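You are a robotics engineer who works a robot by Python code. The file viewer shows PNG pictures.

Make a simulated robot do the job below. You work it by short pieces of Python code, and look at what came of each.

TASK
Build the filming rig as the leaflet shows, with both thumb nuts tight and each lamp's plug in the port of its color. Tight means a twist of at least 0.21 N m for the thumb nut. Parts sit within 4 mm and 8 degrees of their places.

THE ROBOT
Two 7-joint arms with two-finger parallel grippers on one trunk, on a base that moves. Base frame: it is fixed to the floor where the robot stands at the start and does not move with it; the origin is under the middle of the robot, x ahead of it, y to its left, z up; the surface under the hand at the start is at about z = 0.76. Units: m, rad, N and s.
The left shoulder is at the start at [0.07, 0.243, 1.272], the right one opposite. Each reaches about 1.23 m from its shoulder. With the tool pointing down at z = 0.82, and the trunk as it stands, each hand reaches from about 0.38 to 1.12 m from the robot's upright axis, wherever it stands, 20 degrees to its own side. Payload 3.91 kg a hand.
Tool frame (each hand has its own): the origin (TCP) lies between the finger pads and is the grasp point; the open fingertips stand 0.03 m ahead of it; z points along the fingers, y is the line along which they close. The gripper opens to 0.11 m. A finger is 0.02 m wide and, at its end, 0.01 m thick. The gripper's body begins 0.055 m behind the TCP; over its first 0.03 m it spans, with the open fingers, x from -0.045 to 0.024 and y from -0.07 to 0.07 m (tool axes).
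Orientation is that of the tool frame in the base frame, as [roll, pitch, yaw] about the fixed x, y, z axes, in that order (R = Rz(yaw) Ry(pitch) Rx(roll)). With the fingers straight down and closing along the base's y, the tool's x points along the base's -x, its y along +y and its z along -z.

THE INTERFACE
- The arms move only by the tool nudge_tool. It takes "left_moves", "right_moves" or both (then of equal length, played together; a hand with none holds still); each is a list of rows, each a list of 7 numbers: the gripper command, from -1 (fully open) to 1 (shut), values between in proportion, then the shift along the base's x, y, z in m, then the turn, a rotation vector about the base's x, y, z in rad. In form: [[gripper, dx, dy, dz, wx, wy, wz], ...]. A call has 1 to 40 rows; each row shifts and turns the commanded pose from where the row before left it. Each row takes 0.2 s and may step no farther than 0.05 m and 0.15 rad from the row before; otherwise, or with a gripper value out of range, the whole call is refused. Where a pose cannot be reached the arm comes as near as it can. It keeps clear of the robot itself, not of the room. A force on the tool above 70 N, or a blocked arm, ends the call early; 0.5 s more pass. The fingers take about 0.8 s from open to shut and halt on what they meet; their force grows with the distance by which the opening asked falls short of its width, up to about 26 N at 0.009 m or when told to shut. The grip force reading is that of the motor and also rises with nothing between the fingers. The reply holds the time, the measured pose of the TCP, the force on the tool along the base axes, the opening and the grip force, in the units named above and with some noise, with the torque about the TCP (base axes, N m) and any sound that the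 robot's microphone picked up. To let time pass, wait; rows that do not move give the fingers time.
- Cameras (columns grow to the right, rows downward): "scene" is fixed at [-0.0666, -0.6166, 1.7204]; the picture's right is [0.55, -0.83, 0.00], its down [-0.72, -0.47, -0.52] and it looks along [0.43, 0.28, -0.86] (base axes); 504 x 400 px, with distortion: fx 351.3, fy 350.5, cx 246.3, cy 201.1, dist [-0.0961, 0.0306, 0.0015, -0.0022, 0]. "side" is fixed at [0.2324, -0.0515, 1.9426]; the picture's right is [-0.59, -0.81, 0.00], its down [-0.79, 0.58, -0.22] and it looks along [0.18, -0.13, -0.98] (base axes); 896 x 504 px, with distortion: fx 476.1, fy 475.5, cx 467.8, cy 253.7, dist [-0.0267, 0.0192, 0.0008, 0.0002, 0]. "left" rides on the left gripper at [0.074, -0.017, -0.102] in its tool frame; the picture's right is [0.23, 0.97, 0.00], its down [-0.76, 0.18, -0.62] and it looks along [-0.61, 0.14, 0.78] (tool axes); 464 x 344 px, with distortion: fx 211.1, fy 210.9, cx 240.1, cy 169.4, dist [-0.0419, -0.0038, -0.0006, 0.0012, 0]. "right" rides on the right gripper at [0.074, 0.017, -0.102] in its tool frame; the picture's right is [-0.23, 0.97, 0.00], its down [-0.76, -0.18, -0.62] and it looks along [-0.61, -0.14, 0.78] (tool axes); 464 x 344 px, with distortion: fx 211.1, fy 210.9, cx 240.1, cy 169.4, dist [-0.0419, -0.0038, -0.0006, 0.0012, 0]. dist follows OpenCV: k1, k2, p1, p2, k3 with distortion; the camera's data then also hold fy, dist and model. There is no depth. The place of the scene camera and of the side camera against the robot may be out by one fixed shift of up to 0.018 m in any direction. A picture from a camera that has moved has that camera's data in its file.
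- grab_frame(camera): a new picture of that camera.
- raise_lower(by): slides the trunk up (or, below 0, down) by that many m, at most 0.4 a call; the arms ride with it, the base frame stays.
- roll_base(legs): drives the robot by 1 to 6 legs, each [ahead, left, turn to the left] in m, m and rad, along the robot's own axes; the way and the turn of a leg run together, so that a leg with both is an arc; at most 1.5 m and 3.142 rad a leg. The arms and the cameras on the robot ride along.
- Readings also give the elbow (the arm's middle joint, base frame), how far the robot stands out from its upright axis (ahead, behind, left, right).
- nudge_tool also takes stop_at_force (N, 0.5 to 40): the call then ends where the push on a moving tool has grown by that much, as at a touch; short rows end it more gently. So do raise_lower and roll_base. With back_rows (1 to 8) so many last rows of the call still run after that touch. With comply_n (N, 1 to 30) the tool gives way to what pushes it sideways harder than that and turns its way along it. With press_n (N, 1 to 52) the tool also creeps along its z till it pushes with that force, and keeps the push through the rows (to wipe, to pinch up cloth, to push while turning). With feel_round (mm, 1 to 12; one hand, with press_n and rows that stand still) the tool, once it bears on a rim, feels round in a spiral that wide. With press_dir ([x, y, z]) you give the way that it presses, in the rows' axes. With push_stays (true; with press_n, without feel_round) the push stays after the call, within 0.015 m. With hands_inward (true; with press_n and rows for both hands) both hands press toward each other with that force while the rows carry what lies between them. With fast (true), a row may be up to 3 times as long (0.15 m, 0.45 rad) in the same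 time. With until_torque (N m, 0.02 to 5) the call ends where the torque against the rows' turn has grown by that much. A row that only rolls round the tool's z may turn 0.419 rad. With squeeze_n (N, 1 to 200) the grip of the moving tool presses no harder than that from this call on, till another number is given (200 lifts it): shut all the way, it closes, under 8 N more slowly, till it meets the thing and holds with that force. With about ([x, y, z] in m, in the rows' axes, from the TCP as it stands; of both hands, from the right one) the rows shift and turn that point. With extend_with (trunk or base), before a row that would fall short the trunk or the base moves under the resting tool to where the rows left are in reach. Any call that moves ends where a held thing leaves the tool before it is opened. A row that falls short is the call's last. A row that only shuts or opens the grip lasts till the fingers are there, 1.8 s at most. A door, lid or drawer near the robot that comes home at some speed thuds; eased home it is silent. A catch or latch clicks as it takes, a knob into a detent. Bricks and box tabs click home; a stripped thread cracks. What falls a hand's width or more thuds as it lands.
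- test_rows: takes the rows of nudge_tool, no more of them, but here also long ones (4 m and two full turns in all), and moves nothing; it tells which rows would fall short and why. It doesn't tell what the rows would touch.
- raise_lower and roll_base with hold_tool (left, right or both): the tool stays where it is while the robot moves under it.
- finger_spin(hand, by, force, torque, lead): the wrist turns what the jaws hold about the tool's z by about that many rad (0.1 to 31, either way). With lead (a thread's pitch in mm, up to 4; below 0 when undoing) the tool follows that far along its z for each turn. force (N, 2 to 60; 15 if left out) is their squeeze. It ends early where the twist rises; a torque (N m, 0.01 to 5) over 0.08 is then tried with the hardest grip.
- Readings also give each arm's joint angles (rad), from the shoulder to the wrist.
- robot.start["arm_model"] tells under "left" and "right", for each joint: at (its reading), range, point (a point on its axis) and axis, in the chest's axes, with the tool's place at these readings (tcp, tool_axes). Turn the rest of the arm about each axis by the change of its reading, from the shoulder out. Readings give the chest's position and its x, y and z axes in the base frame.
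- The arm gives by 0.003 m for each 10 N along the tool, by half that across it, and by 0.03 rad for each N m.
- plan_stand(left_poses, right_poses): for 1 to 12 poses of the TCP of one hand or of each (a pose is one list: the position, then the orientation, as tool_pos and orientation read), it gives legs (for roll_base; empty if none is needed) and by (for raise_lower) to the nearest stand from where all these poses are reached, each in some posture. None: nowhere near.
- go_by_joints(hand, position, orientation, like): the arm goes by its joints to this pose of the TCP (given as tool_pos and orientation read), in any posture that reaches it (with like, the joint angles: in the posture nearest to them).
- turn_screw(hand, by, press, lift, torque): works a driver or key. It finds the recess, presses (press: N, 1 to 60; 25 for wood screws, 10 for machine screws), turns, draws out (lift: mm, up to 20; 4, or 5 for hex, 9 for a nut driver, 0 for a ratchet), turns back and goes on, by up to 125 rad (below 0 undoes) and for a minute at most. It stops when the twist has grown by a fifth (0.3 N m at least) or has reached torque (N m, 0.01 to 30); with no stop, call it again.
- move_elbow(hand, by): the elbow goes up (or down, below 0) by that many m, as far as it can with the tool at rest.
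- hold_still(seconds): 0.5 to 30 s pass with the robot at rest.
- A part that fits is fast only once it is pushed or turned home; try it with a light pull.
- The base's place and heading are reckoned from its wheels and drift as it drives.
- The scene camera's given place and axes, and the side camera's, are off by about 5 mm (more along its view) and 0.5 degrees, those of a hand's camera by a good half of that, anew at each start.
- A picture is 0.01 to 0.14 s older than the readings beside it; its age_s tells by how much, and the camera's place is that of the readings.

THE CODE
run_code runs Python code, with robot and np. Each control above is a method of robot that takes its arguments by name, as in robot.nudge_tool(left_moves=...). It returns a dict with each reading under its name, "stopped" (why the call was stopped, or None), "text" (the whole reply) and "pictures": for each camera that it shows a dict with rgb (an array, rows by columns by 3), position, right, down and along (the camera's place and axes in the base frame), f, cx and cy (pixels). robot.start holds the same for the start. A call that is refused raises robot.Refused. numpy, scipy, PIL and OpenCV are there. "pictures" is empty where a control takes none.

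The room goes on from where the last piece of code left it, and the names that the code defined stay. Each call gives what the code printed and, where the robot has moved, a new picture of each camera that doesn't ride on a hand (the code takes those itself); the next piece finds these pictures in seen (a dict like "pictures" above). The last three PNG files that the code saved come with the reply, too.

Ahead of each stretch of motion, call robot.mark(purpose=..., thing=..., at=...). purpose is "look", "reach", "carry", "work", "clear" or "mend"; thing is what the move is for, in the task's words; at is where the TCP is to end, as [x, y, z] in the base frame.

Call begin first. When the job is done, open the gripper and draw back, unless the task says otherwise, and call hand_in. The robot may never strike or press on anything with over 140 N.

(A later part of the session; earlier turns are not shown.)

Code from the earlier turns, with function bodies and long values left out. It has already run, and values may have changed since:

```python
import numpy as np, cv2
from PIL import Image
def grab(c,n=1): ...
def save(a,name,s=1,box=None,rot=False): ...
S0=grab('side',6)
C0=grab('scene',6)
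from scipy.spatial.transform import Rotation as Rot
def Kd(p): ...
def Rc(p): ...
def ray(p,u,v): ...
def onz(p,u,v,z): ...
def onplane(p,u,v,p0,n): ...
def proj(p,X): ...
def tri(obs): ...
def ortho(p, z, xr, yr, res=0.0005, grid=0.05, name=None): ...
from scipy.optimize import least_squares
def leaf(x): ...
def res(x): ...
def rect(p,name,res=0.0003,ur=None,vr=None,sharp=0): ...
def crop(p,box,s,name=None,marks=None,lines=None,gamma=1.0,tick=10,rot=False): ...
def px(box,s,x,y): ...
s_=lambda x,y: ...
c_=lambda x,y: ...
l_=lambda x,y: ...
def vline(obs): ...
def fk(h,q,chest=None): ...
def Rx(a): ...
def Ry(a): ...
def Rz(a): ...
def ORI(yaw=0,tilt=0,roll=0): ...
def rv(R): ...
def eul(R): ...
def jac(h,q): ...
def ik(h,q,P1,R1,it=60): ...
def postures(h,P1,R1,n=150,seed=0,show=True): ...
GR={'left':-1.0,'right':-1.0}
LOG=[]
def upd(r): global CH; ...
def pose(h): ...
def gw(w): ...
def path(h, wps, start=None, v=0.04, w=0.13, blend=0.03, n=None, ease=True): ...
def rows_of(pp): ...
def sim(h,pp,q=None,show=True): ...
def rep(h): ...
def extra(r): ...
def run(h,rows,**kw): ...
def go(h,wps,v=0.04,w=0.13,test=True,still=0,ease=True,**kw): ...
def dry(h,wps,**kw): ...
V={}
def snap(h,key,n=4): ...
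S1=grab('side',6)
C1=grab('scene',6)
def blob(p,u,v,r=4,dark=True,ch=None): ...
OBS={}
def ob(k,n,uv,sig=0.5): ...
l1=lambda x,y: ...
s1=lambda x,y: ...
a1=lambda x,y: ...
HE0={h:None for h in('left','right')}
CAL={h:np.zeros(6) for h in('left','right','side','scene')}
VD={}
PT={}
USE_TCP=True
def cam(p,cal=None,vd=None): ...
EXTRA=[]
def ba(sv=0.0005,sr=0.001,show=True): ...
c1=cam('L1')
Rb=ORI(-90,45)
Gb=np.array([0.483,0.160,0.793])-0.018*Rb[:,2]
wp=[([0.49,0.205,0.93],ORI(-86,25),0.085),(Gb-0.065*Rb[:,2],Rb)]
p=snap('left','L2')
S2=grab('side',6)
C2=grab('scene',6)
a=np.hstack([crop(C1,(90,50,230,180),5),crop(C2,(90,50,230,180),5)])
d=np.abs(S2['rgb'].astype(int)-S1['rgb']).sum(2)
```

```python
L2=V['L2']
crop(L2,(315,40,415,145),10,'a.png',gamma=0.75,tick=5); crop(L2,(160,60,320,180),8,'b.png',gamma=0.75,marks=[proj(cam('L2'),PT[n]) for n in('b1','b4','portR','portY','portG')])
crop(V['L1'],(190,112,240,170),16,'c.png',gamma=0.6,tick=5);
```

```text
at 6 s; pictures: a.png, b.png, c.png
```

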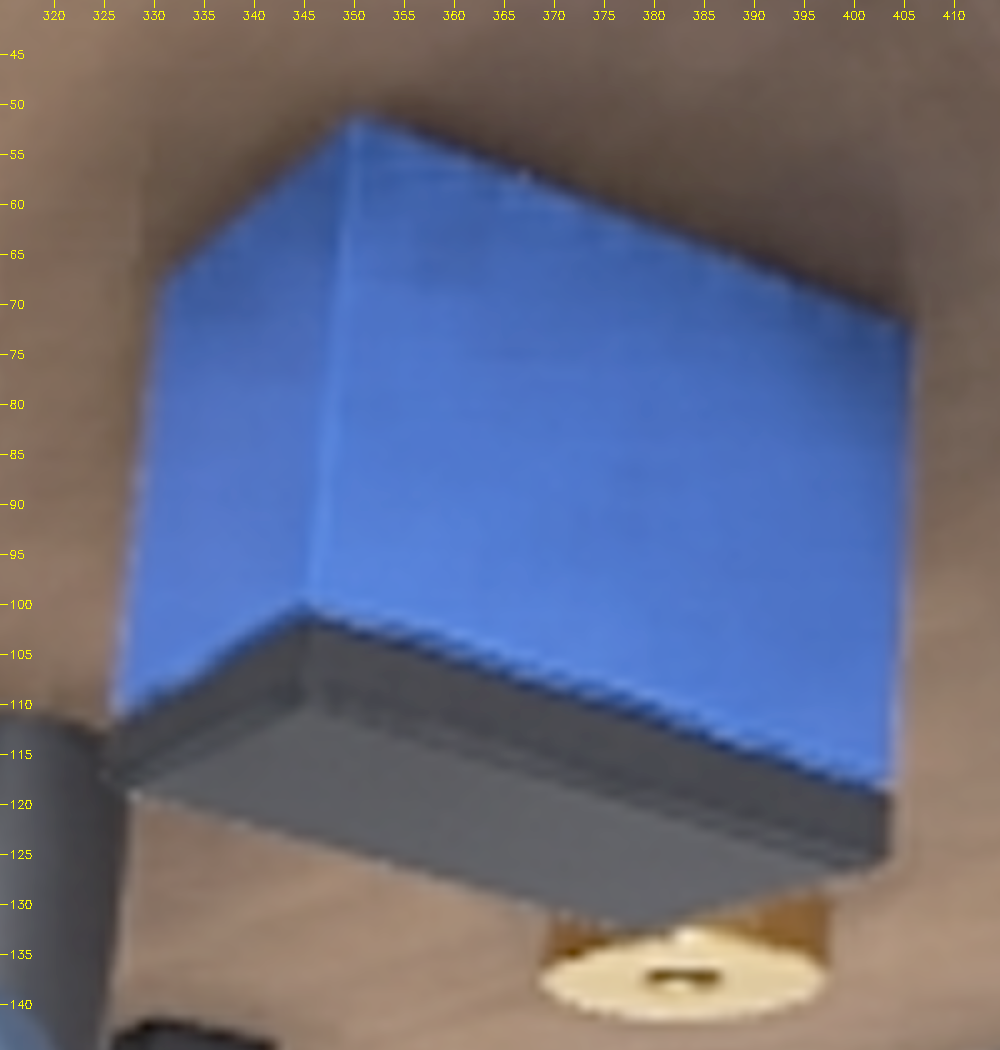

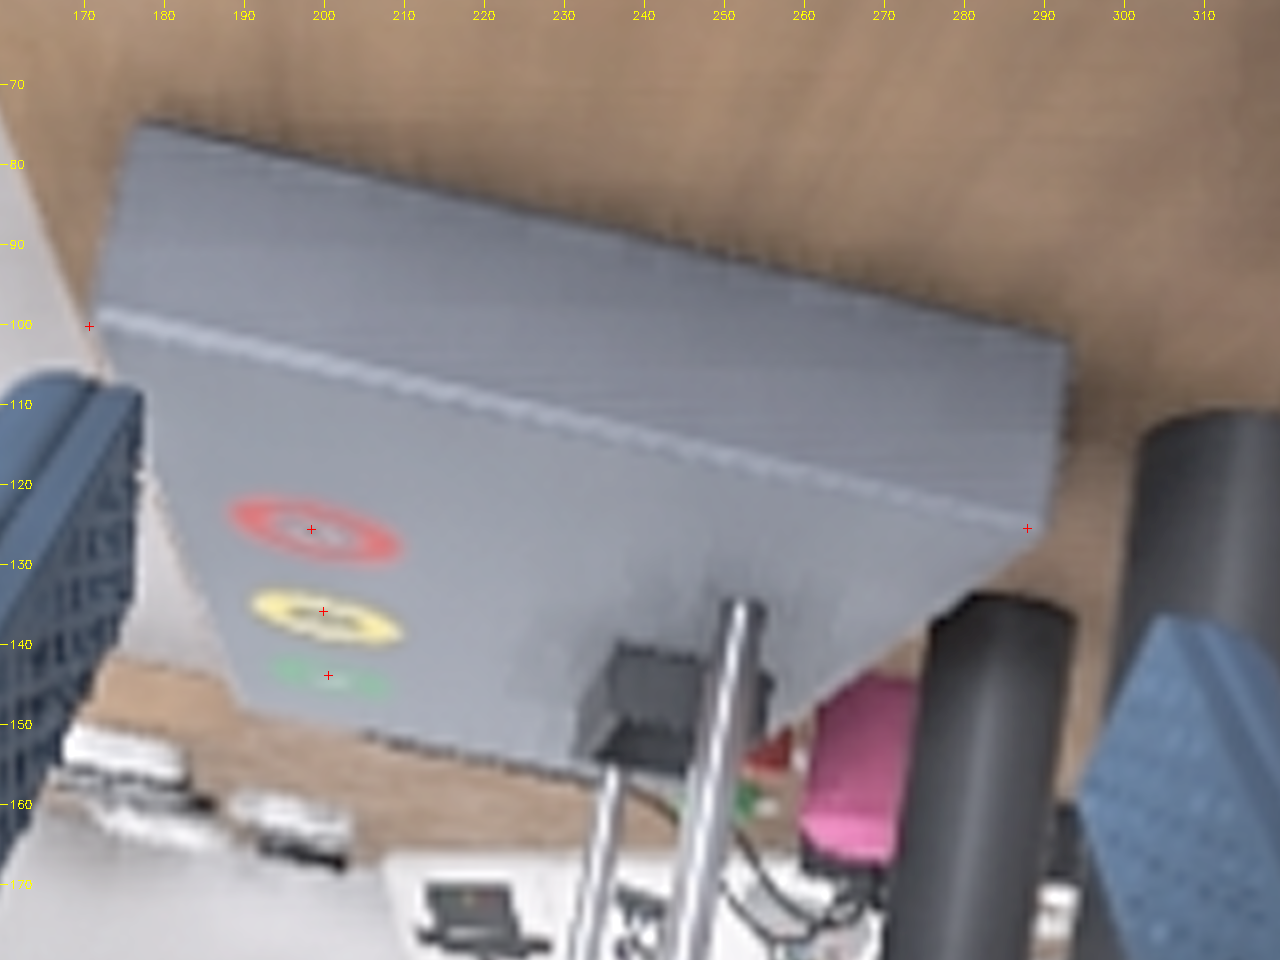

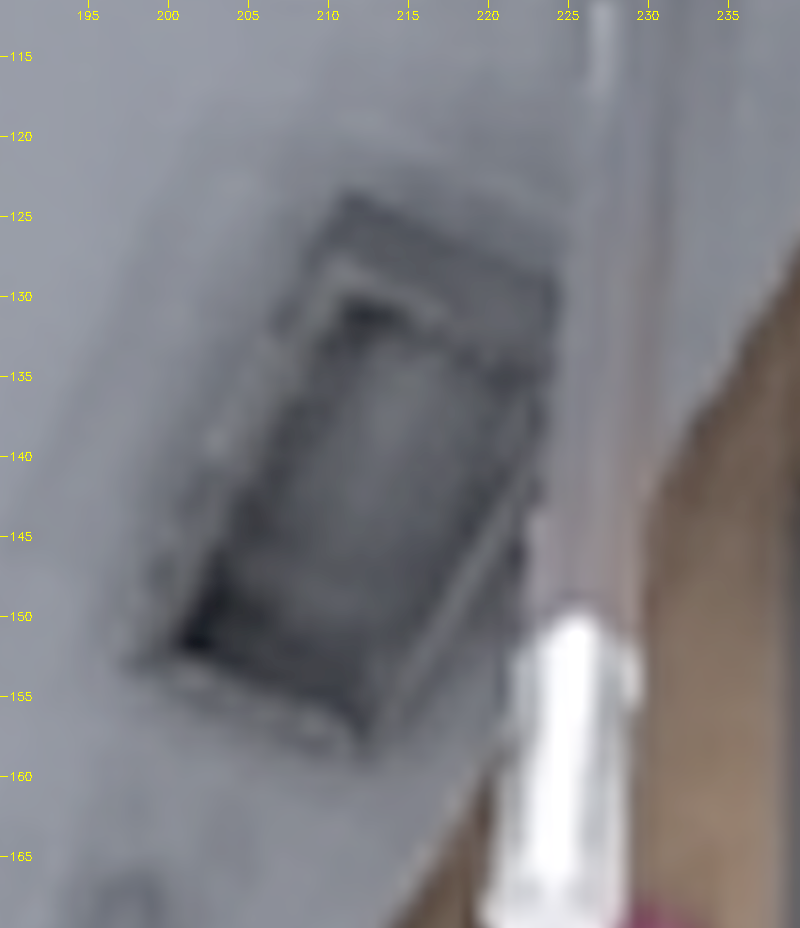

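```python
b2=lambda x,y:px((160,60),8,x,y); a2=lambda x,y:px((315,40),10,x,y)
ob('L2','portR',b2(316,529),0.3);ob('L2','portY',b2(326,617),0.3);ob('L2','portG',b2(332,678),0.4);ob('L2','nut1',a2(683,976),0.3)
ob('L2','b1',b2(95,318),0.8);ob('L2','b4',b2(1038,530),0.8)
ob('L2','rodLb',b2(741,602),0.7); ob('L1','rodLb',a1(365,636),0.7)
ob('L1','portY',a1(24,737),0.5)
EXTRA.append(lambda X,c,v:[(X['rodLb'][0]-X['rodL'][0])/0.0005,(X['rodLb'][1]-X['rodL'][1])/0.0005,(X['rodLb'][2]-X['portR'][2])/0.001,(X['portY'][2]-X['portR'][2])/0.0004,(X['portG'][2]-X['portR'][2])/0.0004,
   (X['holeL'][2]-X['holeR'][2])/0.0004,(X['pegL'][2]-X['pegR'][2])/0.0004,(X['pegB'][2]-X['pegC'][2])/0.0004,(X['tubeL'][2]-X['tubeR'][2])/0.0004,(X['portR'][2]-0.79)/0.002])
ba()
def fit(model,x0,obs,prior=None):
    # obs: (view,key,uv); model(x)->dict key->3D
    cs={k:cam(k) for k,_,_ in obs}
    def f(x):
        M=model(x); r=np.concatenate([proj(cs[k],M[n])-np.array(uv) for k,n,uv in obs])
        return r if prior is None else np.r_[r,prior(x)]
    s=least_squares(f,x0,x_scale=1e-3); print('x',s.x,'res',s.fun.round(1)); return s.x
def boxm(x):
    cx,cy,yaw,a,b,z0,z1=x; R=Rz(np.degrees(yaw))
    return {(i,j,k):np.array([cx,cy,(z0,z1)[k]])+R@[i*a/2,j*b/2,0] for i in(-1,1) for j in(-1,1) for k in(0,1)}
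def boxlines(M):
    L=[[M[(-1,-1,k)],M[(-1,1,k)],M[(1,1,k)],M[(1,-1,k)],M[(-1,-1,k)]] for k in(0,1)]
    return L+[[M[(i,j,0)],M[(i,j,1)]] for i in(-1,1) for j in(-1,1)]
xb=fit(boxm,[0.55,0.21,0,0.05,0.022,0.76,0.805],[('L2',(-1,1,0),a2(353,111)),('L2',(1,1,0),a2(915,321)),('L2',(-1,-1,0),a2(160,280)),('L2',(-1,1,1),a2(302,700)),('L2',(1,1,1),a2(890,868)),('L2',(-1,-1,1),a2(98,787)),('L2',(1,-1,1),a2(655,932))],lambda x:[(x[5]-(PT['portR'][2]-0.03))/0.0001])
c3=lambda x,y:px((190,112),16,x,y)
xs=fit(boxm,[0.511,0,0,0.03,0.06,0.79,0.803],[('L1',(-1,1,0),c3(345,185)),('L1',(-1,-1,1),c3(125,665)),('L1',(1,-1,1),c3(372,772)),('L2',(-1,1,0),b2(616,641)),('L2',(1,1,0),b2(772,677)),('L2',(-1,-1,1),b2(572,755)),('L2',(-1,1,1),b2(603,717))],lambda x:[(x[5]-PT['portR'][2])/0.0001,x[2]/0.003])
a=np.hstack([crop(cam('L1'),(190,112,240,170),12,gamma=0.6,lines=boxlines(boxm(xs))),crop(cam('S2'),(360,252,410,310),12,gamma=0.6,lines=boxlines(boxm(xs)))]);Image.fromarray(a).save('a.png')
a=np.hstack([crop(cam('S2'),(280,290,330,335),12,gamma=0.7,lines=boxlines(boxm(xb))),crop(cam('C2'),(135,85,185,130),12,gamma=0.7,lines=boxlines(boxm(xb)))]);Image.fromarray(a).save('b.png')
```

```text
cost 35.0 dof 87
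left [-1.5 -0.5  2.   2.4 -6.1 -1.5] +- [1.  1.1 1.5 2.  2.3 3.1]
right [-0.  0. -0. -0.  0.  0.] +- [2.5 2.5 2.5 4.  4.  4. ]
side [ 6.8  2.6 -4.2  1.7  2.  -4. ] +- [3.9 3.8 5.6 3.  2.9 3.2]
scene [ 6.4  7.8 -2.4  0.4 -2.1  4.2] +- [5.  5.2 6.3 3.5 3.3 3.5]
L0 [ 0.1  0.1  0.4  0.2 -0.3  0.2]
L1 [ 0.1  0.1 -0.1 -0.  -0.1 -0.2]
L2 [-0.3 -0.2 -0.2  0.1  0.4 -0.2]
tubeL [0.5795 0.1068 0.8896] [0.7 0.7 1.2]
tubeR [0.5804 0.0035 0.8896] [0.8 1.  1.2]
nut1 [0.6639 0.1237 0.7732] [0.7 0.7 1.1]
pegR [ 0.761  -0.1954  0.7918] [1.7 2.  1.7]
pegB [ 0.8236 -0.03    0.7915] [1.9 1.4 2.3]
pegC [ 0.7614 -0.0299  0.7915] [1.6 1.3 2.3]
pegL [0.7614 0.1366 0.7918] [1.3 0.9 1.7]
holeL [0.7616 0.0404 0.7713] [1.3 1.  1.7]
holeR [ 0.7609 -0.0997  0.7713] [1.4 1.6 1.7]
d10 [ 0.6867 -0.0638  0.7699] [1.1 1.3 1.6]
d12 [ 0.7423 -0.2837  0.7698] [1.7 2.4 1.8]
portR [0.4399 0.0612 0.7898] [1.2 1.  1.1]
portY [0.4401 0.001  0.7898] [1.2 1.2 1.1]
portG [ 0.4398 -0.0594  0.7898] [1.3 1.4 1.1]
rodL [0.512  0.0706 0.9478] [1.  0.9 1.5]
rodR [ 0.5125 -0.0699  0.949 ] [1.6 1.6 2.7]
b1 [0.4137 0.1296 0.7887] [1.3 1.  1.3]
b2 [ 0.4127 -0.1295  0.7953] [1.8 1.8 3.1]
b3 [ 0.5405 -0.1295  0.7859] [1.5 1.7 2.1]
b4 [0.5404 0.1291 0.7886] [1.  1.  1.3]
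rodLb [0.5119 0.0707 0.7896] [1.  1.  1.3]
C0 rms 0.15 []
L0 rms 0.13 []
L1 rms 0.29 []
L2 rms 0.13 []
S0 rms 0.34 [('b4', [0.0, -1.1])]
S1 rms 0.08 []
x [ 0.5693  0.2083 -0.0428  0.0507  0.0217  0.7598  0.8035] res [-0.3  0.1  0.2  0.1  0.4 -0.3 -0.6 -0.9  0.2 -0.1  0.8  0.5 -0.7  0.7 -0. ]
x [ 0.5118  0.0009 -0.      0.0305  0.0568  0.7898  0.8041] res [-0.2  0.3 -0.2 -0.   0.3 -0.1  0.2 -0.1 -0.1 -0.6 -0.2  0.7  0.2 -0.5  0.  -0. ]
at 6 s; pictures: a.png, b.png
```

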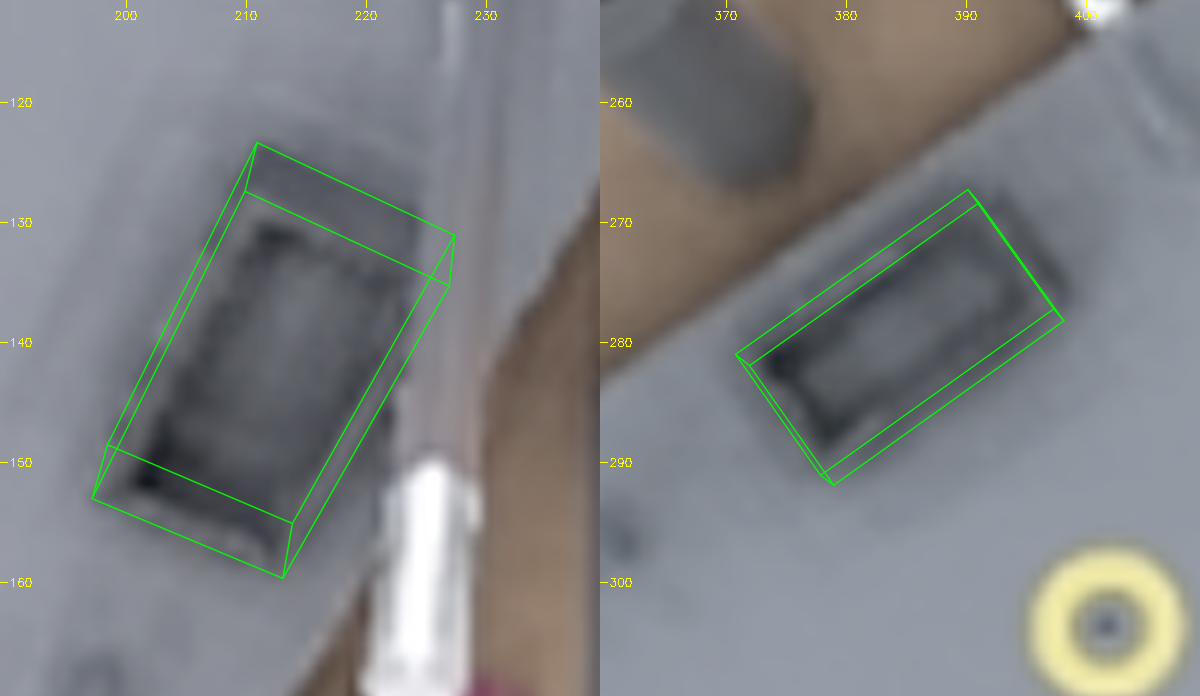

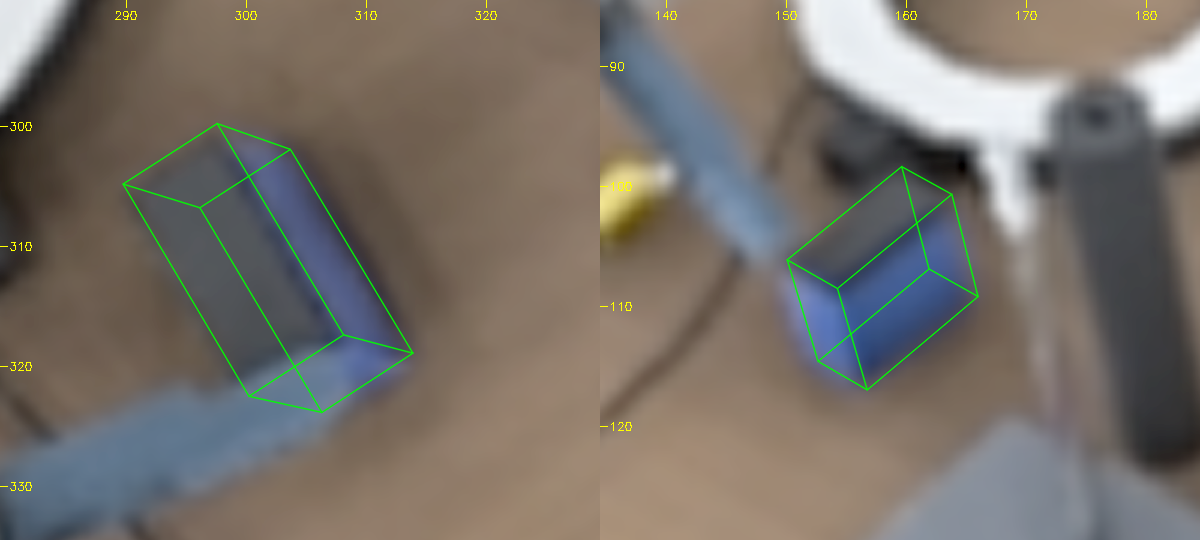

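```python
print('corner',vline([(cam('S0'),565.5,2),(cam('S0'),562,12),(cam('C0'),502,127.5),(cam('C0'),457,184)])[0])
print(onz(cam('S0'),*px((220,90),4.5,600,280),.76),onz(cam('L0'),*px((150,110),7,600,455),.76),onz(cam('S0'),*px((550,120),6,900,285),.76))
Rb=ORI(-92.6,45); Cb=np.array([xb[0],xb[1],0.793]); Gb=Cb-0.018*Rb[:,2]
robot.mark(purpose='reach',thing='battery',at=list(Gb))
go('left',[(Gb-0.055*Rb[:,2]+[-0.02,0,0.008],Rb,0.072),(Gb-0.035*Rb[:,2],)],v=0.03)
p=snap('left','L3'); crop(cam('L3'),(120,0,360,200),5,'a.png',gamma=0.8,tick=20,lines=boxlines(boxm(xb)));
```

```text
corner [ 0.8529 -0.8373]
[ 0.8571 -0.1245  0.76  ] [0.8584 0.0761 0.76  ] [ 0.2733 -0.8408  0.76  ]
  >> left joints allow a turn about the tool's z of: [1.92, -4.189]
left t 7.8 P [0.5707 0.2434 0.8318] z [-0.031 -0.708 -0.705] y [ 0.999 -0.046  0.003] F [-0.4, 0.3, -0.1] T [-0.01, 0.0, -0.01] w 0.0719 gf 0.0
   q [0.82, 1.19, -1.325, 2.061, 1.819, -0.789, -1.1] el [0.2475, 0.7314, 1.1199] chest [0.0089, 0.0002, 1.2707]
at 8 s; pictures: scene, side, a.png
```

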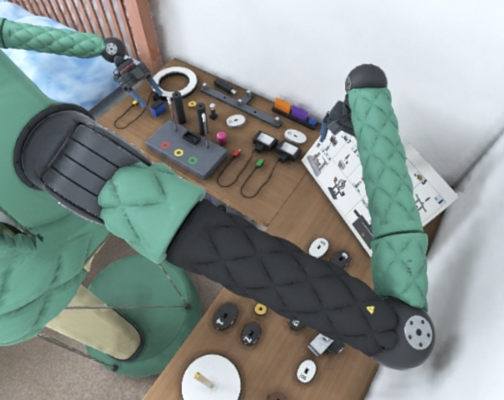

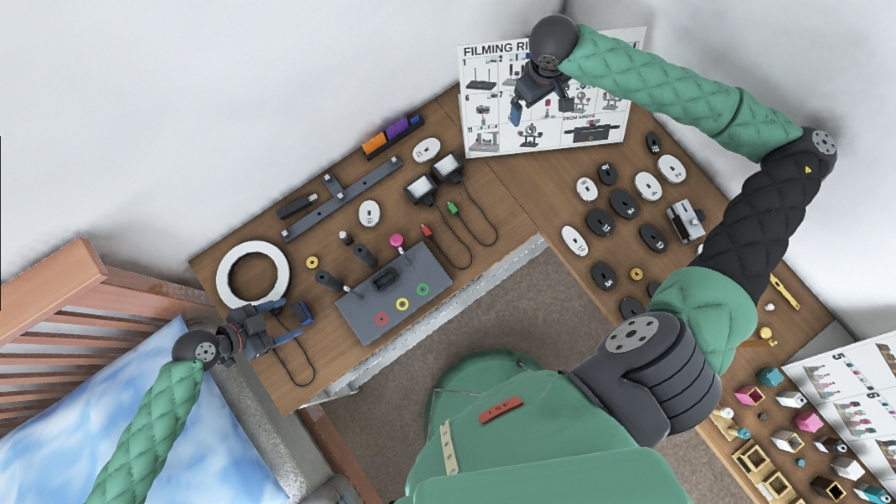

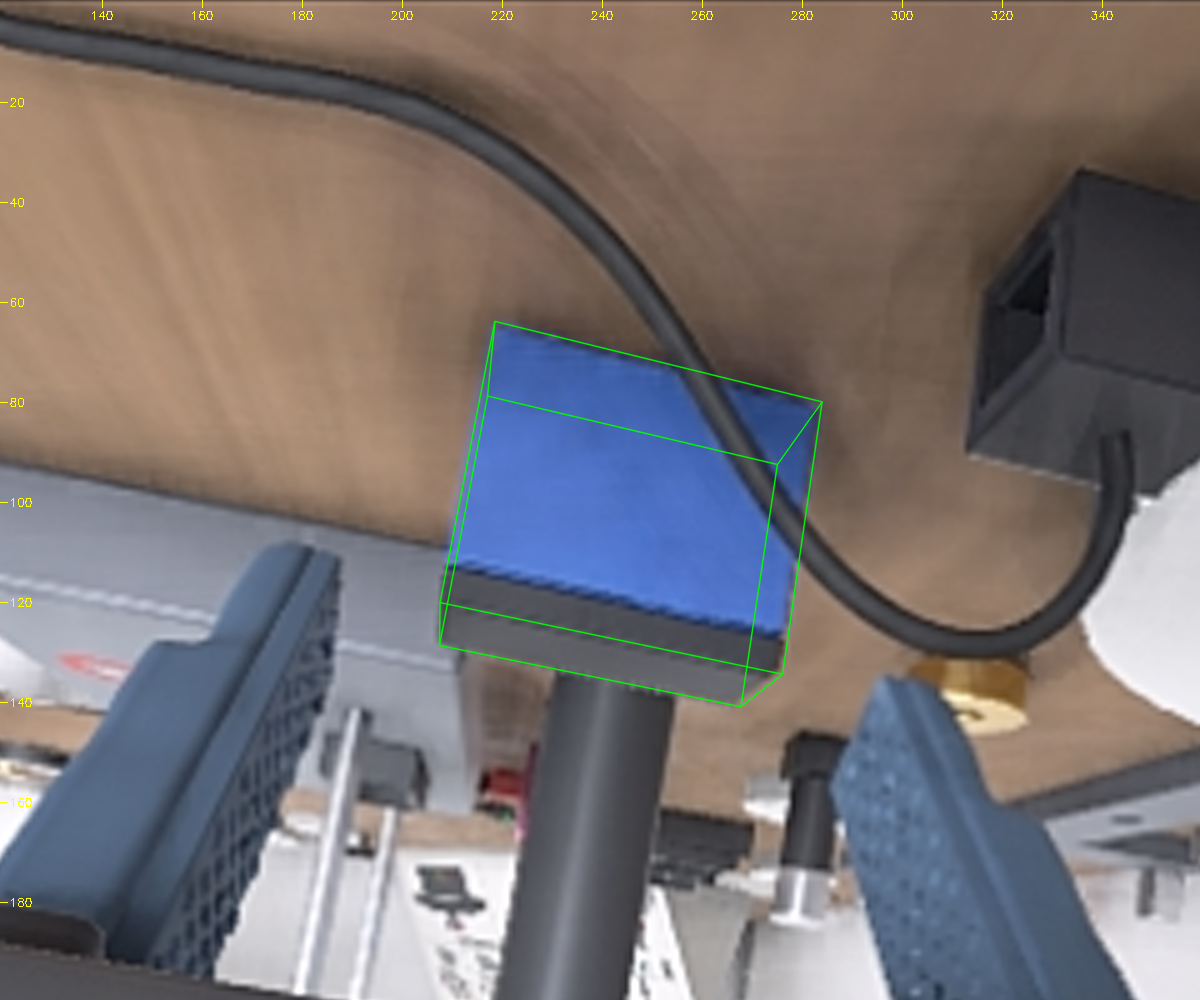

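```python
go('left',[(Gb,Rb,0.066)],v=0.015)
def grip(h,w,n=1,**kw): return run(h,[[gw(w),0,0,0,0,0,0]]*n,**kw)
grip('left',0)
p=snap('left','L4'); crop(cam('L4'),(120,20,360,220),5,'a.png',gamma=0.8,tick=20,lines=boxlines(boxm(xb)));
```

```text
>> left joints allow a turn about the tool's z of: [1.92, -4.189]
left t 8.9 P [0.5701 0.2219 0.8052] z [-0.033 -0.708 -0.705] y [ 0.999 -0.048  0.001] F [-0.1, 0.1, -0.1] T [-0.02, 0.05, 0.01] w 0.0661 gf 0.0
   q [0.824, 1.143, -1.37, 2.04, 1.772, -0.752, -1.073] el [0.2639, 0.7181, 1.1006] chest [0.0083, -0.0012, 1.2713]
  >> left joints allow a turn about the tool's z of: [1.92, -4.189]
left t 10.0 P [0.5702 0.2222 0.8051] z [-0.035 -0.705 -0.709] y [ 0.999 -0.048 -0.002] F [-1.8, -0.8, 1.1] T [-0.01, -0.04, 0.02] w 0.0497 gf 26.0
   q [0.824, 1.141, -1.37, 2.04, 1.772, -0.754, -1.073] el [0.2639, 0.7181, 1.1006] chest [0.0081, -0.0011, 1.2713]
at 10 s; pictures: scene, side, a.png
```

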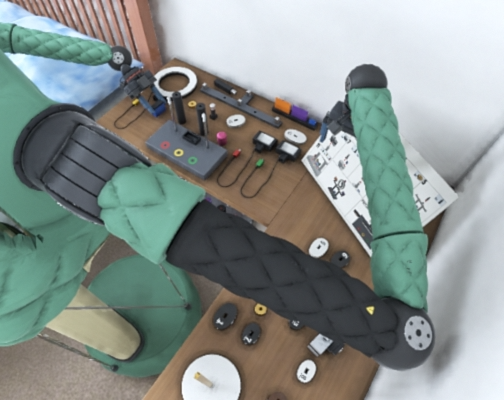

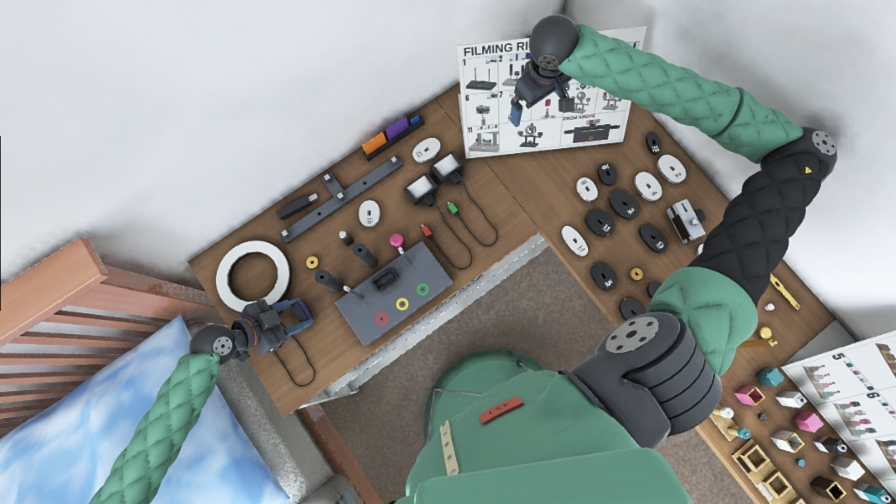

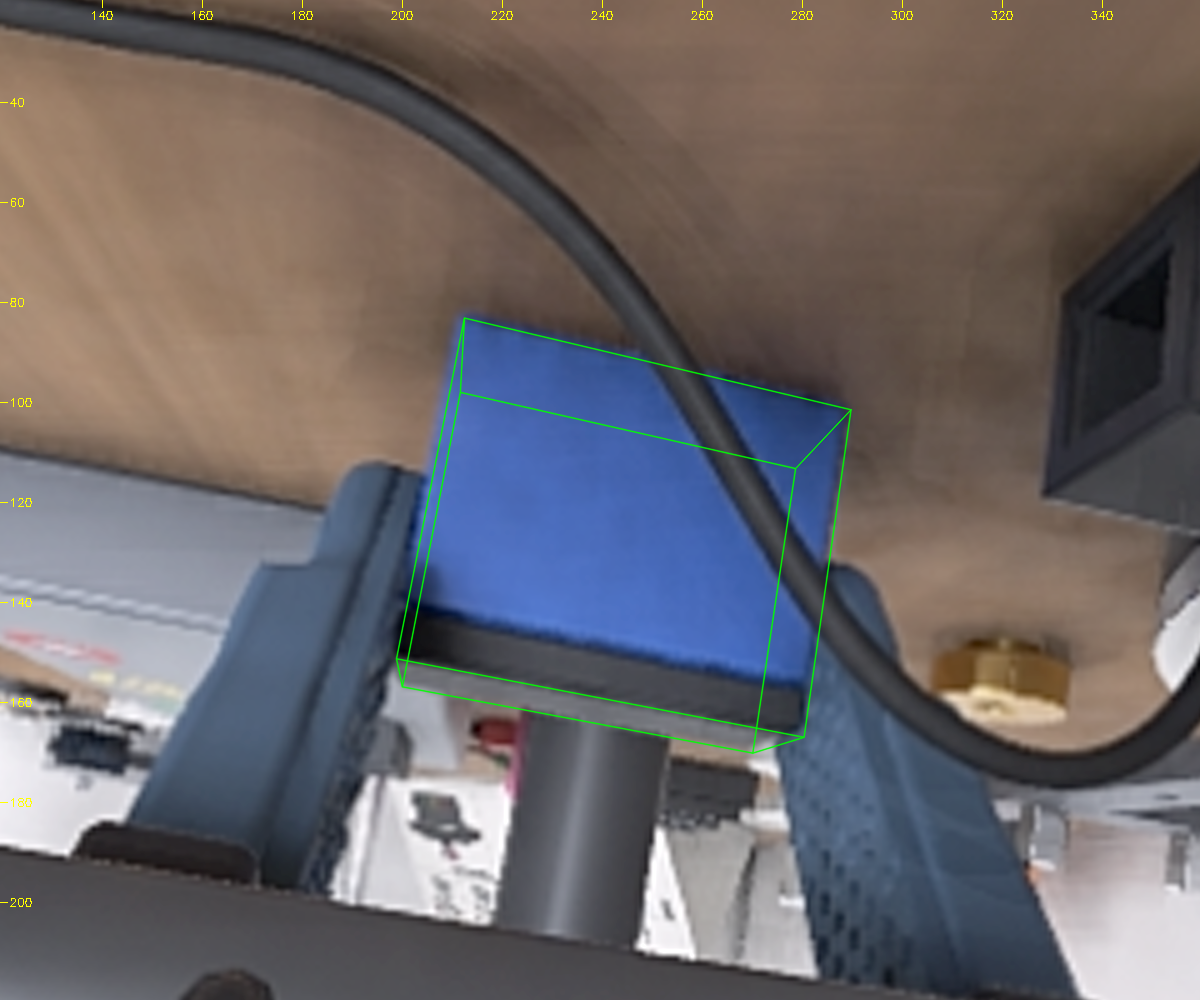

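```python
def inhand(h,Pw,Rw=np.eye(3)):
    P,R=pose(h); return R.T@(np.array(Pw)-P),R.T@Rw
def tcp_for(ih,Pw,Rw=np.eye(3)):
    t,Ro=ih; R=Rw@Ro.T; return np.array(Pw)-R@t,R
# battery: bottom centre in the tool frame; the grip centres it along y
tb,Rbt=inhand('left',[xb[0],xb[1],0.7598],Rz(np.degrees(xb[2]))); print(tb,Rbt); tb[1]=0
IHB=(np.array(tb),ORI(-90,45).T)
def go2(wl,wr,v=0.04,w=0.13,**kw):
    n=max(len(path('left',wl,v=v,w=w)),len(path('right',wr,v=v,w=w)))-1
    rl=rows_of(path('left',wl,v=v,w=w,n=n)); rr=rows_of(path('right',wr,v=v,w=w,n=n))
    t=robot.test_rows(left_moves=rl,right_moves=rr)
    if 'every row is in reach' not in t['text']: print('NOT RUN',t['text']); return
    r=upd(robot.nudge_tool(left_moves=rl,right_moves=rr,**kw)); GR['left']=rl[-1][0];GR['right']=rr[-1][0]; extra(r); rep('left');rep('right'); return r
wr=[([0.55,-0.24,0.96],ORI(10,0),0.07)]
E=dry('right',wr); print(E[:,:3].T)
robot.mark(purpose='carry',thing='battery',at=[0.498,0,0.835])
go2([(pose('left')[0]+[0,0,0.03],)],wr)
p=snap('right','R1',6); crop(p,(0,0,464,240),3,'a.png',gamma=0.8,tick=20)
S3=grab('side',6); S3['hand']='side'; V['S3']=S3; rect(S3,'b.png')
```

```text
[ 0.0221 -0.0001  0.0419] [[ 0.0022  0.7088 -0.7054]
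 [ 1.     -0.0049 -0.0018]
 [-0.0047 -0.7054 -0.7088]]
8 rows every row is in reach
sim elbow min [ 0.1739 -0.7439  0.9631] max [ 0.2907 -0.6254  1.1033] err 0.0 q [ 0.54  0.83 -0.64  2.29  1.11 -1.99  0.88]
[[ 0.1739  0.1884  0.2068  0.2262  0.2461  0.2662  0.283   0.2907]
 [-0.7439 -0.733  -0.7179 -0.7002 -0.6799 -0.6571 -0.6359 -0.6254]
 [ 1.1033  1.0823  1.0578  1.0339  1.0108  0.9888  0.9711  0.9631]]
  >> left joints allow a turn about the tool's z of: [1.92, -4.014] | right joints allow a turn about the tool's z of: [2.094, -4.014]
left t 12.6 P [0.5706 0.2244 0.8342] z [-0.035 -0.705 -0.708] y [ 0.999 -0.048 -0.002] F [0.2, 0.2, -0.7] T [-0.02, 0.04, -0.01] w 0.0497 gf 26.4
   q [0.85, 1.164, -1.356, 2.075, 1.778, -0.777, -1.04] el [0.2602, 0.7233, 1.1164] chest [0.0086, 0.001, 1.2716]
right t 12.6 P [ 0.5493 -0.2371  0.9573] z [ 0.003 -0.006 -1.   ] y [-0.17   0.985 -0.007] F [-0.3, 0.3, 0.8] T [-0.02, -0.03, -0.01] w 0.0702 gf 0.1
   q [0.766, 0.974, -0.934, 2.32, 1.201, -1.801, 0.99] el [0.3162, -0.6747, 1.05] chest [0.0086, 0.001, 1.2716]
at 13 s; pictures: scene, side, a.png, b.png
```

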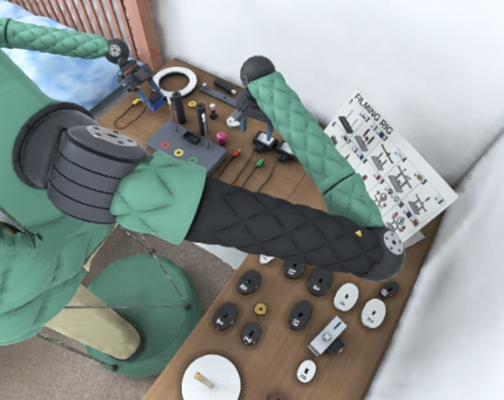

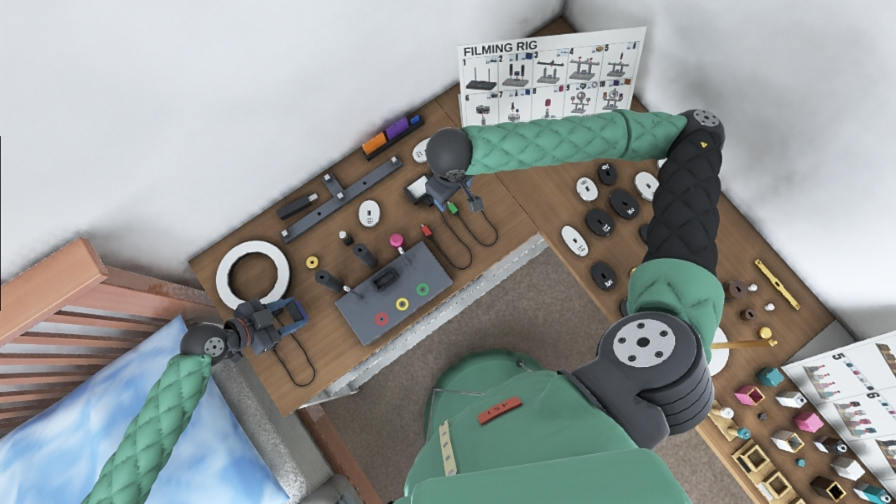

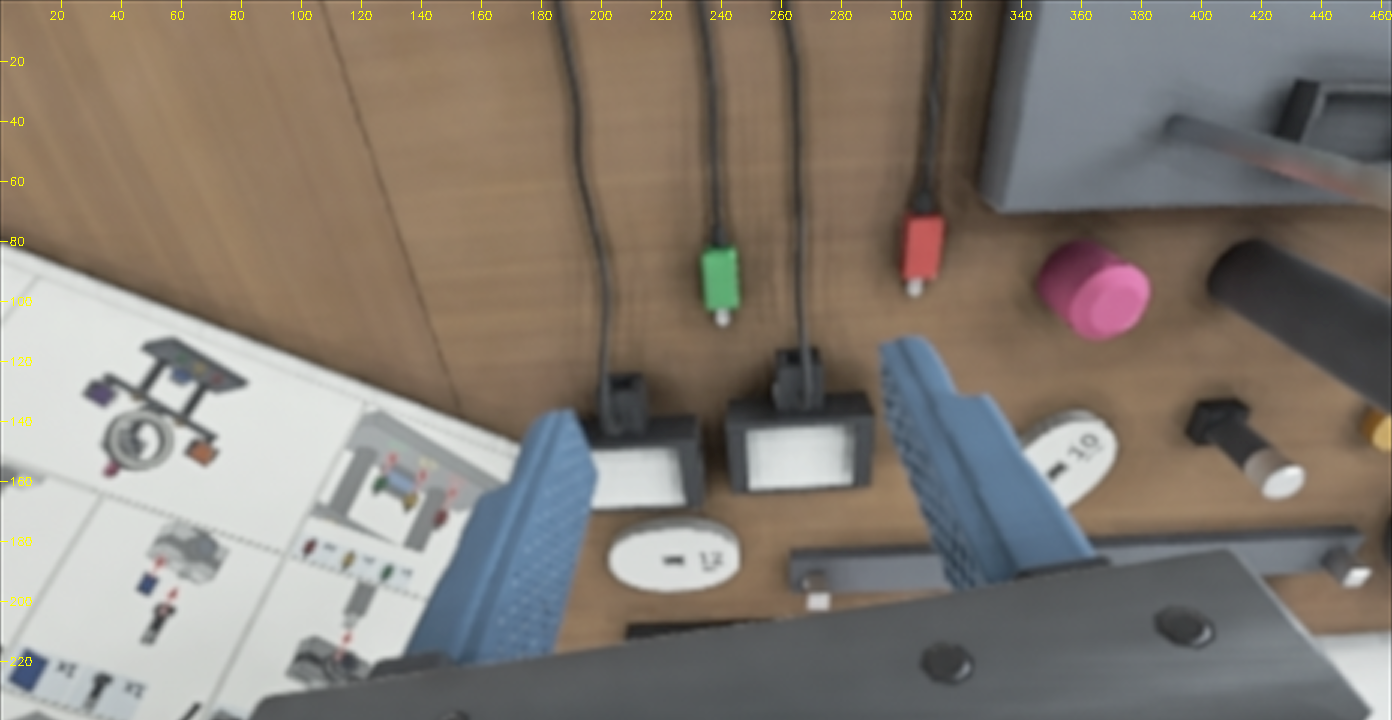

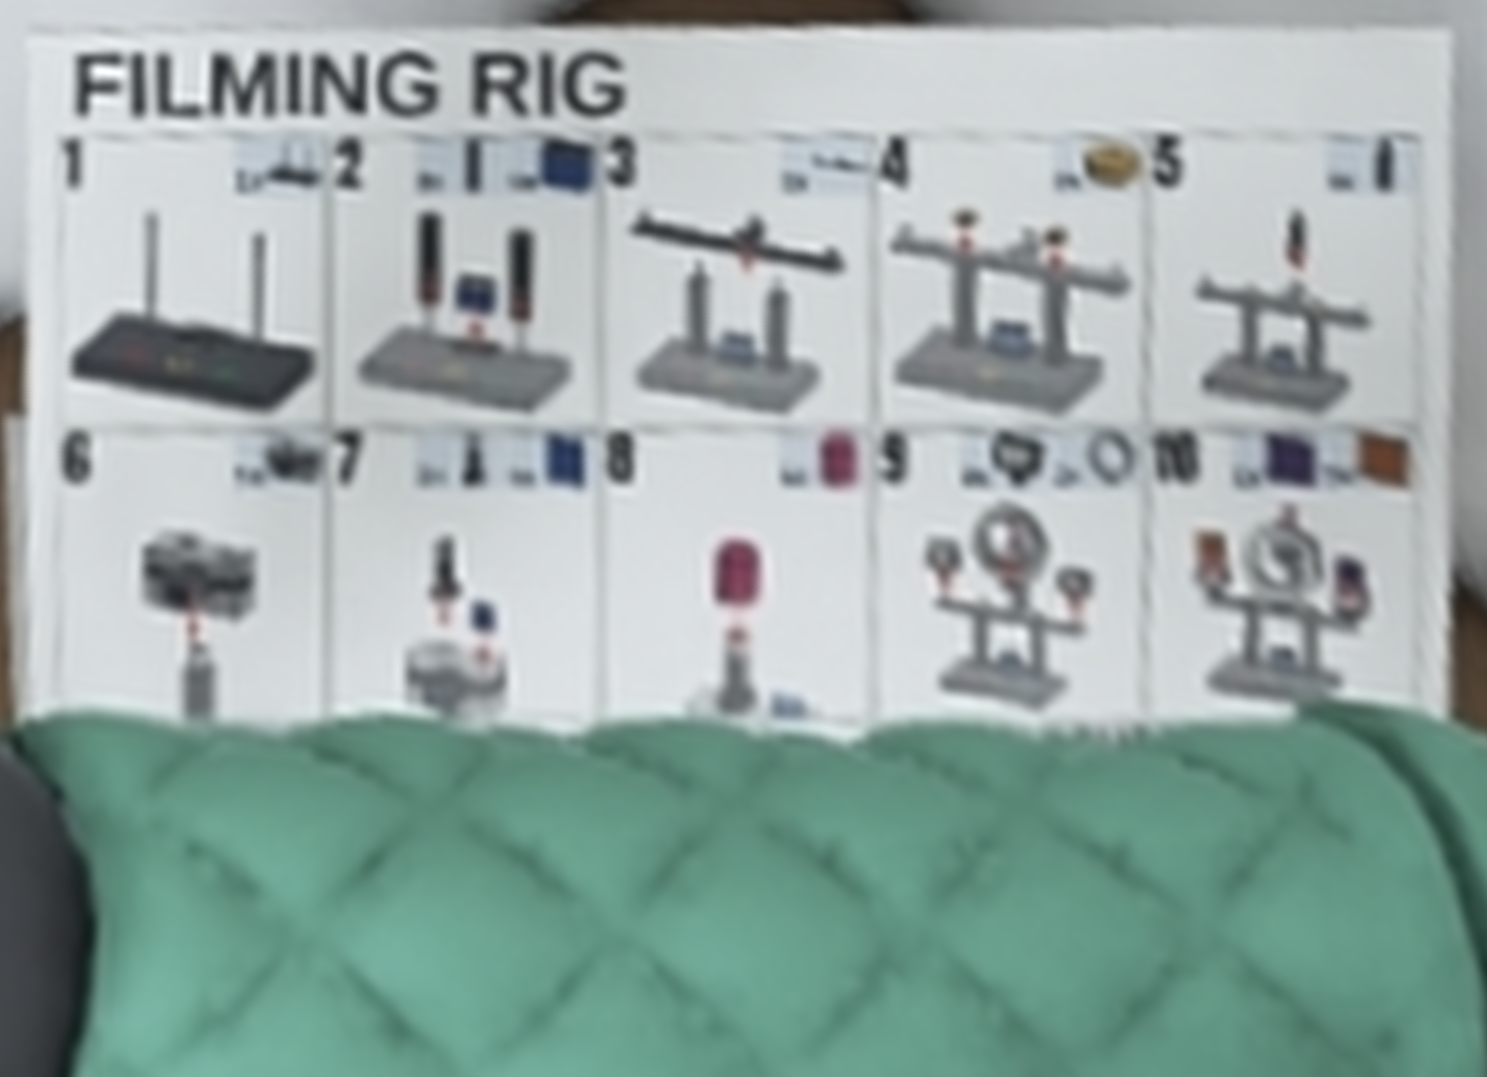

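```python
def boxpts(lo,hi,d=0.006):
    ax=[np.linspace(a,b,max(2,int(np.ceil((b-a)/d))+1)) for a,b in zip(lo,hi)]
    G=np.stack(np.meshgrid(*ax,indexing='ij'),-1).reshape(-1,3)
    return G[(np.isclose(G,lo)|np.isclose(G,hi)).any(1)]
def sph(c,r,n=150):
    i=np.arange(n)+.5; ph=np.arccos(1-2*i/n); th=np.pi*(1+5**.5)*i
    return np.array(c)+r*np.c_[np.cos(th)*np.sin(ph),np.sin(th)*np.sin(ph),np.cos(ph)]
def hand_pts(h,w):
    s=-1 if h=='left' else 1; f=[]
    for sg in(1,-1):
        for lo,hi in(([-0.01,w/2,0.012],[0.01,w/2+0.011,0.03]),([-0.011,w/2,-0.055],[0.011,w/2+0.02,0.012])):
            f.append(boxpts(lo,hi,0.004)*[1,sg,1])
    return dict(fingers=np.vstack(f),body=np.vstack([boxpts([-0.045,-0.07,-0.085],[0.024,0.07,-0.055]),boxpts([-0.045,-0.06,-0.125],[0.035,0.06,-0.085]),sph([0,0,-0.145],0.042),sph([0,0,-0.19],0.05)]),
      cam=boxpts([0.052,s*0.017-0.022,-0.135],[0.105,s*0.017+0.022,-0.085]))
def BOX(lo,hi): return ('b',(np.array(lo)+hi)/2,(np.array(hi)-lo)/2)
def CYL(x,y,r,z0,z1): return ('c',np.array([x,y,(z0+z1)/2]),np.array([r,(z1-z0)/2]))
def sd(o,X):
    d=X-o[1]
    q=np.abs(d)-o[2] if o[0]=='b' else np.c_[np.hypot(d[:,0],d[:,1]),np.abs(d[:,2])]-o[2]
    return np.linalg.norm(np.maximum(q,0),axis=1)+np.minimum(q.max(1),0)
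W=dict(table=BOX([0.385,-0.85,0.7],[0.86,0.38,0.76]),table2=BOX([-0.8,-0.85,0.7],[0.4,-0.39,0.76]),wall=BOX([0.857,-1,0],[1,1,2]),wallR=BOX([-1,-1,0],[1,-0.85,2]),
 base=BOX([0.412,-0.13,0.76],[0.542,0.13,0.79]),rodL=CYL(0.512,0.0706,0.0045,0.79,0.95),rodR=CYL(0.512,-0.0698,0.0045,0.79,0.95),slot=BOX([0.4965,-0.028,0.79],[0.527,0.03,0.804]),
 tubeL=CYL(0.5795,0.1068,0.016,0.76,0.89),tubeR=CYL(0.5804,0.0035,0.016,0.76,0.89),mic=CYL(0.66,0.019,0.014,0.76,0.822),pink=CYL(0.579,-0.079,0.017,0.76,0.802),
 ring=CYL(0.715,0.26,0.092,0.76,0.785),headboard=BOX([0.74,0.41,0],[0.9,1.5,1.25]),rack=BOX([0.805,-0.33,0.76],[0.835,-0.14,0.815]),lamps=BOX([0.605,-0.34,0.76],[0.70,-0.17,0.79]))
def clear(h,pp,held=None,skip=(),w=None,sub=3,lim=0.025):
    best={}
    for a,b in zip(pp[:-1],pp[1:]):
        ww=w if w is not None else 0.055*(1-b[2]); HP=hand_pts(h,ww)
        if held is not None: HP['held']=held
        for s in np.linspace(0,1,sub+1)[1:]:
            P=a[0]+(b[0]-a[0])*s; R=Rot.from_rotvec(rv(b[1]@a[1].T)*s).as_matrix()@a[1]
            for k,X in HP.items():
                Y=X@R.T+P
                for n,o in W.items():
                    if n in skip: continue
                    d=sd(o,Y).min()
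                    if d<best.get((k,n),(9,))[0]: best[(k,n)]=(d,P)
    for k,(d,P) in sorted(best.items(),key=lambda t:t[1][0]):
        if d<lim: print('  clr',k,round(d*1e3,1),'at',P.round(3))
def heldpts(ih,lo,hi): return boxpts(lo,hi,0.005)@ih[1].T+ih[0]
r=upd(robot.raise_lower(by=0.18)); extra(r); rep('left'); rep('right')
Ph,Rh=tcp_for(IHB,[0.5118,0.0007,0.812]); print(Ph)
wp=[([0.45,0.14,0.96],ORI(-45,45)),([0.44,0.02,0.885],ORI(0,45)),([0.46,0.002,0.865],),(Ph,Rh)]
dry('left',wp); clear('left',path('left',wp),heldpts(IHB,[-0.011,-0.025,0],[0.011,0.025,0.044]) if 0 else boxpts([-0.011,-0.025,0],[0.011,0.025,0.044])@(ORI(0,45).T).T+IHB[0],w=0.05)
print(IHB, Rh)
```

```text
left t 15.3 P [0.5698 0.2246 1.0143] z [-0.035 -0.705 -0.708] y [ 0.999 -0.048 -0.002] F [-0.6, 0.1, -0.9] T [-0.01, 0.0, 0.02] w 0.0497 gf 25.7
   q [0.845, 1.166, -1.351, 2.079, 1.777, -0.777, -1.04] el [0.2622, 0.7263, 1.2929] chest [0.0093, 0.0014, 1.4515]
right t 15.3 P [ 0.5506 -0.2381  1.1372] z [ 0.003 -0.006 -1.   ] y [-0.17   0.985 -0.007] F [0.2, -0.4, -0.5] T [0.0, 0.0, 0.0] w 0.0702 gf 0.2
   q [0.766, 0.974, -0.932, 2.32, 1.203, -1.803, 0.99] el [0.3128, -0.6722, 1.2299] chest [0.0093, 0.0014, 1.4515]
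[0.5118 0.0147 0.8573]
27 rows every row is in reach
sim elbow min [0.1027 0.4547 0.9522] max [0.4317 0.7314 1.2882] err 0.0 q [ 1.05  0.73 -1.93  1.95  1.13 -0.35 -0.31]
  clr ('body', 'rodL') -4.3 at [0.512 0.015 0.857]
  clr ('fingers', 'rodL') -3.9 at [0.497 0.011 0.86 ]
  clr ('body', 'tubeL') 2.6 at [0.512 0.015 0.857]
  clr ('fingers', 'tubeR') 7.6 at [0.512 0.015 0.857]
  clr ('held', 'slot') 8.0 at [0.512 0.015 0.857]
  clr ('held', 'base') 22.0 at [0.512 0.015 0.857]
(array([0.0221, 0.    , 0.0419]), array([[-0.    ,  0.7071, -0.7071],
       [ 1.    ,  0.    ,  0.    ],
       [ 0.    , -0.7071, -0.7071]])) [[-0.      1.      0.    ]
 [ 0.7071  0.     -0.7071]
 [-0.7071  0.     -0.7071]]
at 15 s; pictures: scene, side
```

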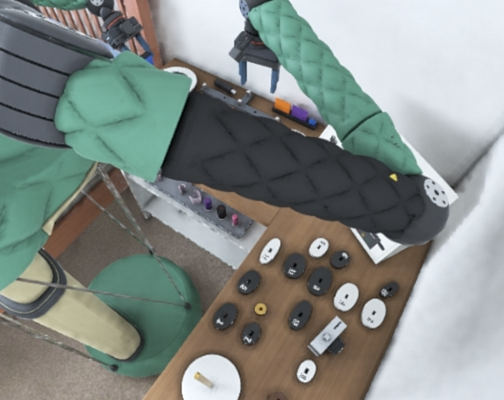

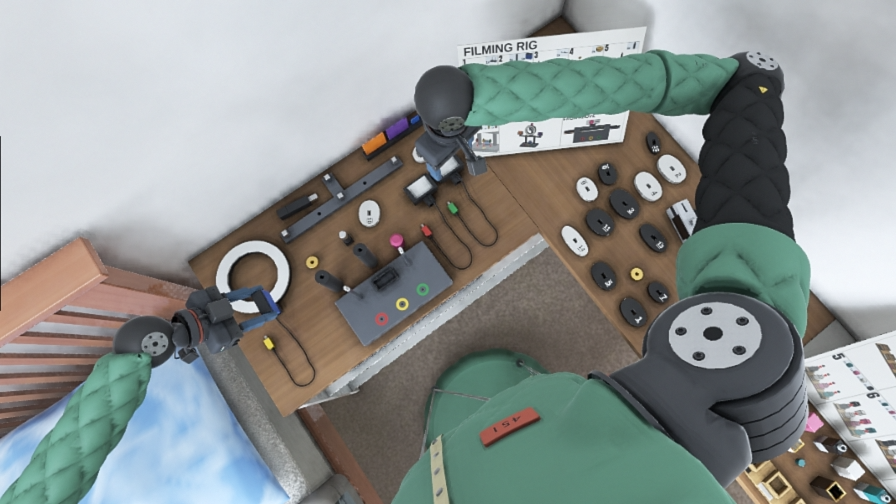

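```python
IHB=(np.array(tb),ORI(0,45).T)
Ph,Rh=tcp_for(IHB,[0.5118,0.0007,0.812]); print(Ph)
wp=[([0.45,0.14,0.96],ORI(-45,45)),([0.44,0.02,0.885],ORI(0,45)),([0.46,0.002,0.865],),(Ph,Rh)]
HB=heldpts(IHB,[-0.011,-0.025,0],[0.011,0.025,0.044])
dry('left',wp); clear('left',path('left',wp),HB,w=0.05)
```

```text
[0.4978 0.0007 0.8573]
16 rows every row is in reach
sim elbow min [0.1045 0.4443 0.9506] max [0.2615 0.7314 1.2882] err 0.0 q [ 0.09  0.43 -1.04  2.06 -0.41 -1.37  1.13]
  clr ('held', 'slot') 8.0 at [0.498 0.001 0.857]
  clr ('body', 'rodL') 16.8 at [0.498 0.001 0.857]
  clr ('body', 'rodR') 16.8 at [0.498 0.001 0.857]
  clr ('fingers', 'rodL') 20.4 at [0.498 0.001 0.857]
  clr ('fingers', 'rodR') 21.0 at [0.498 0.001 0.857]
  clr ('held', 'base') 22.0 at [0.498 0.001 0.857]
  clr ('fingers', 'slot') 25.0 at [0.498 0.001 0.857]
at 15 s; pictures: scene, side
```

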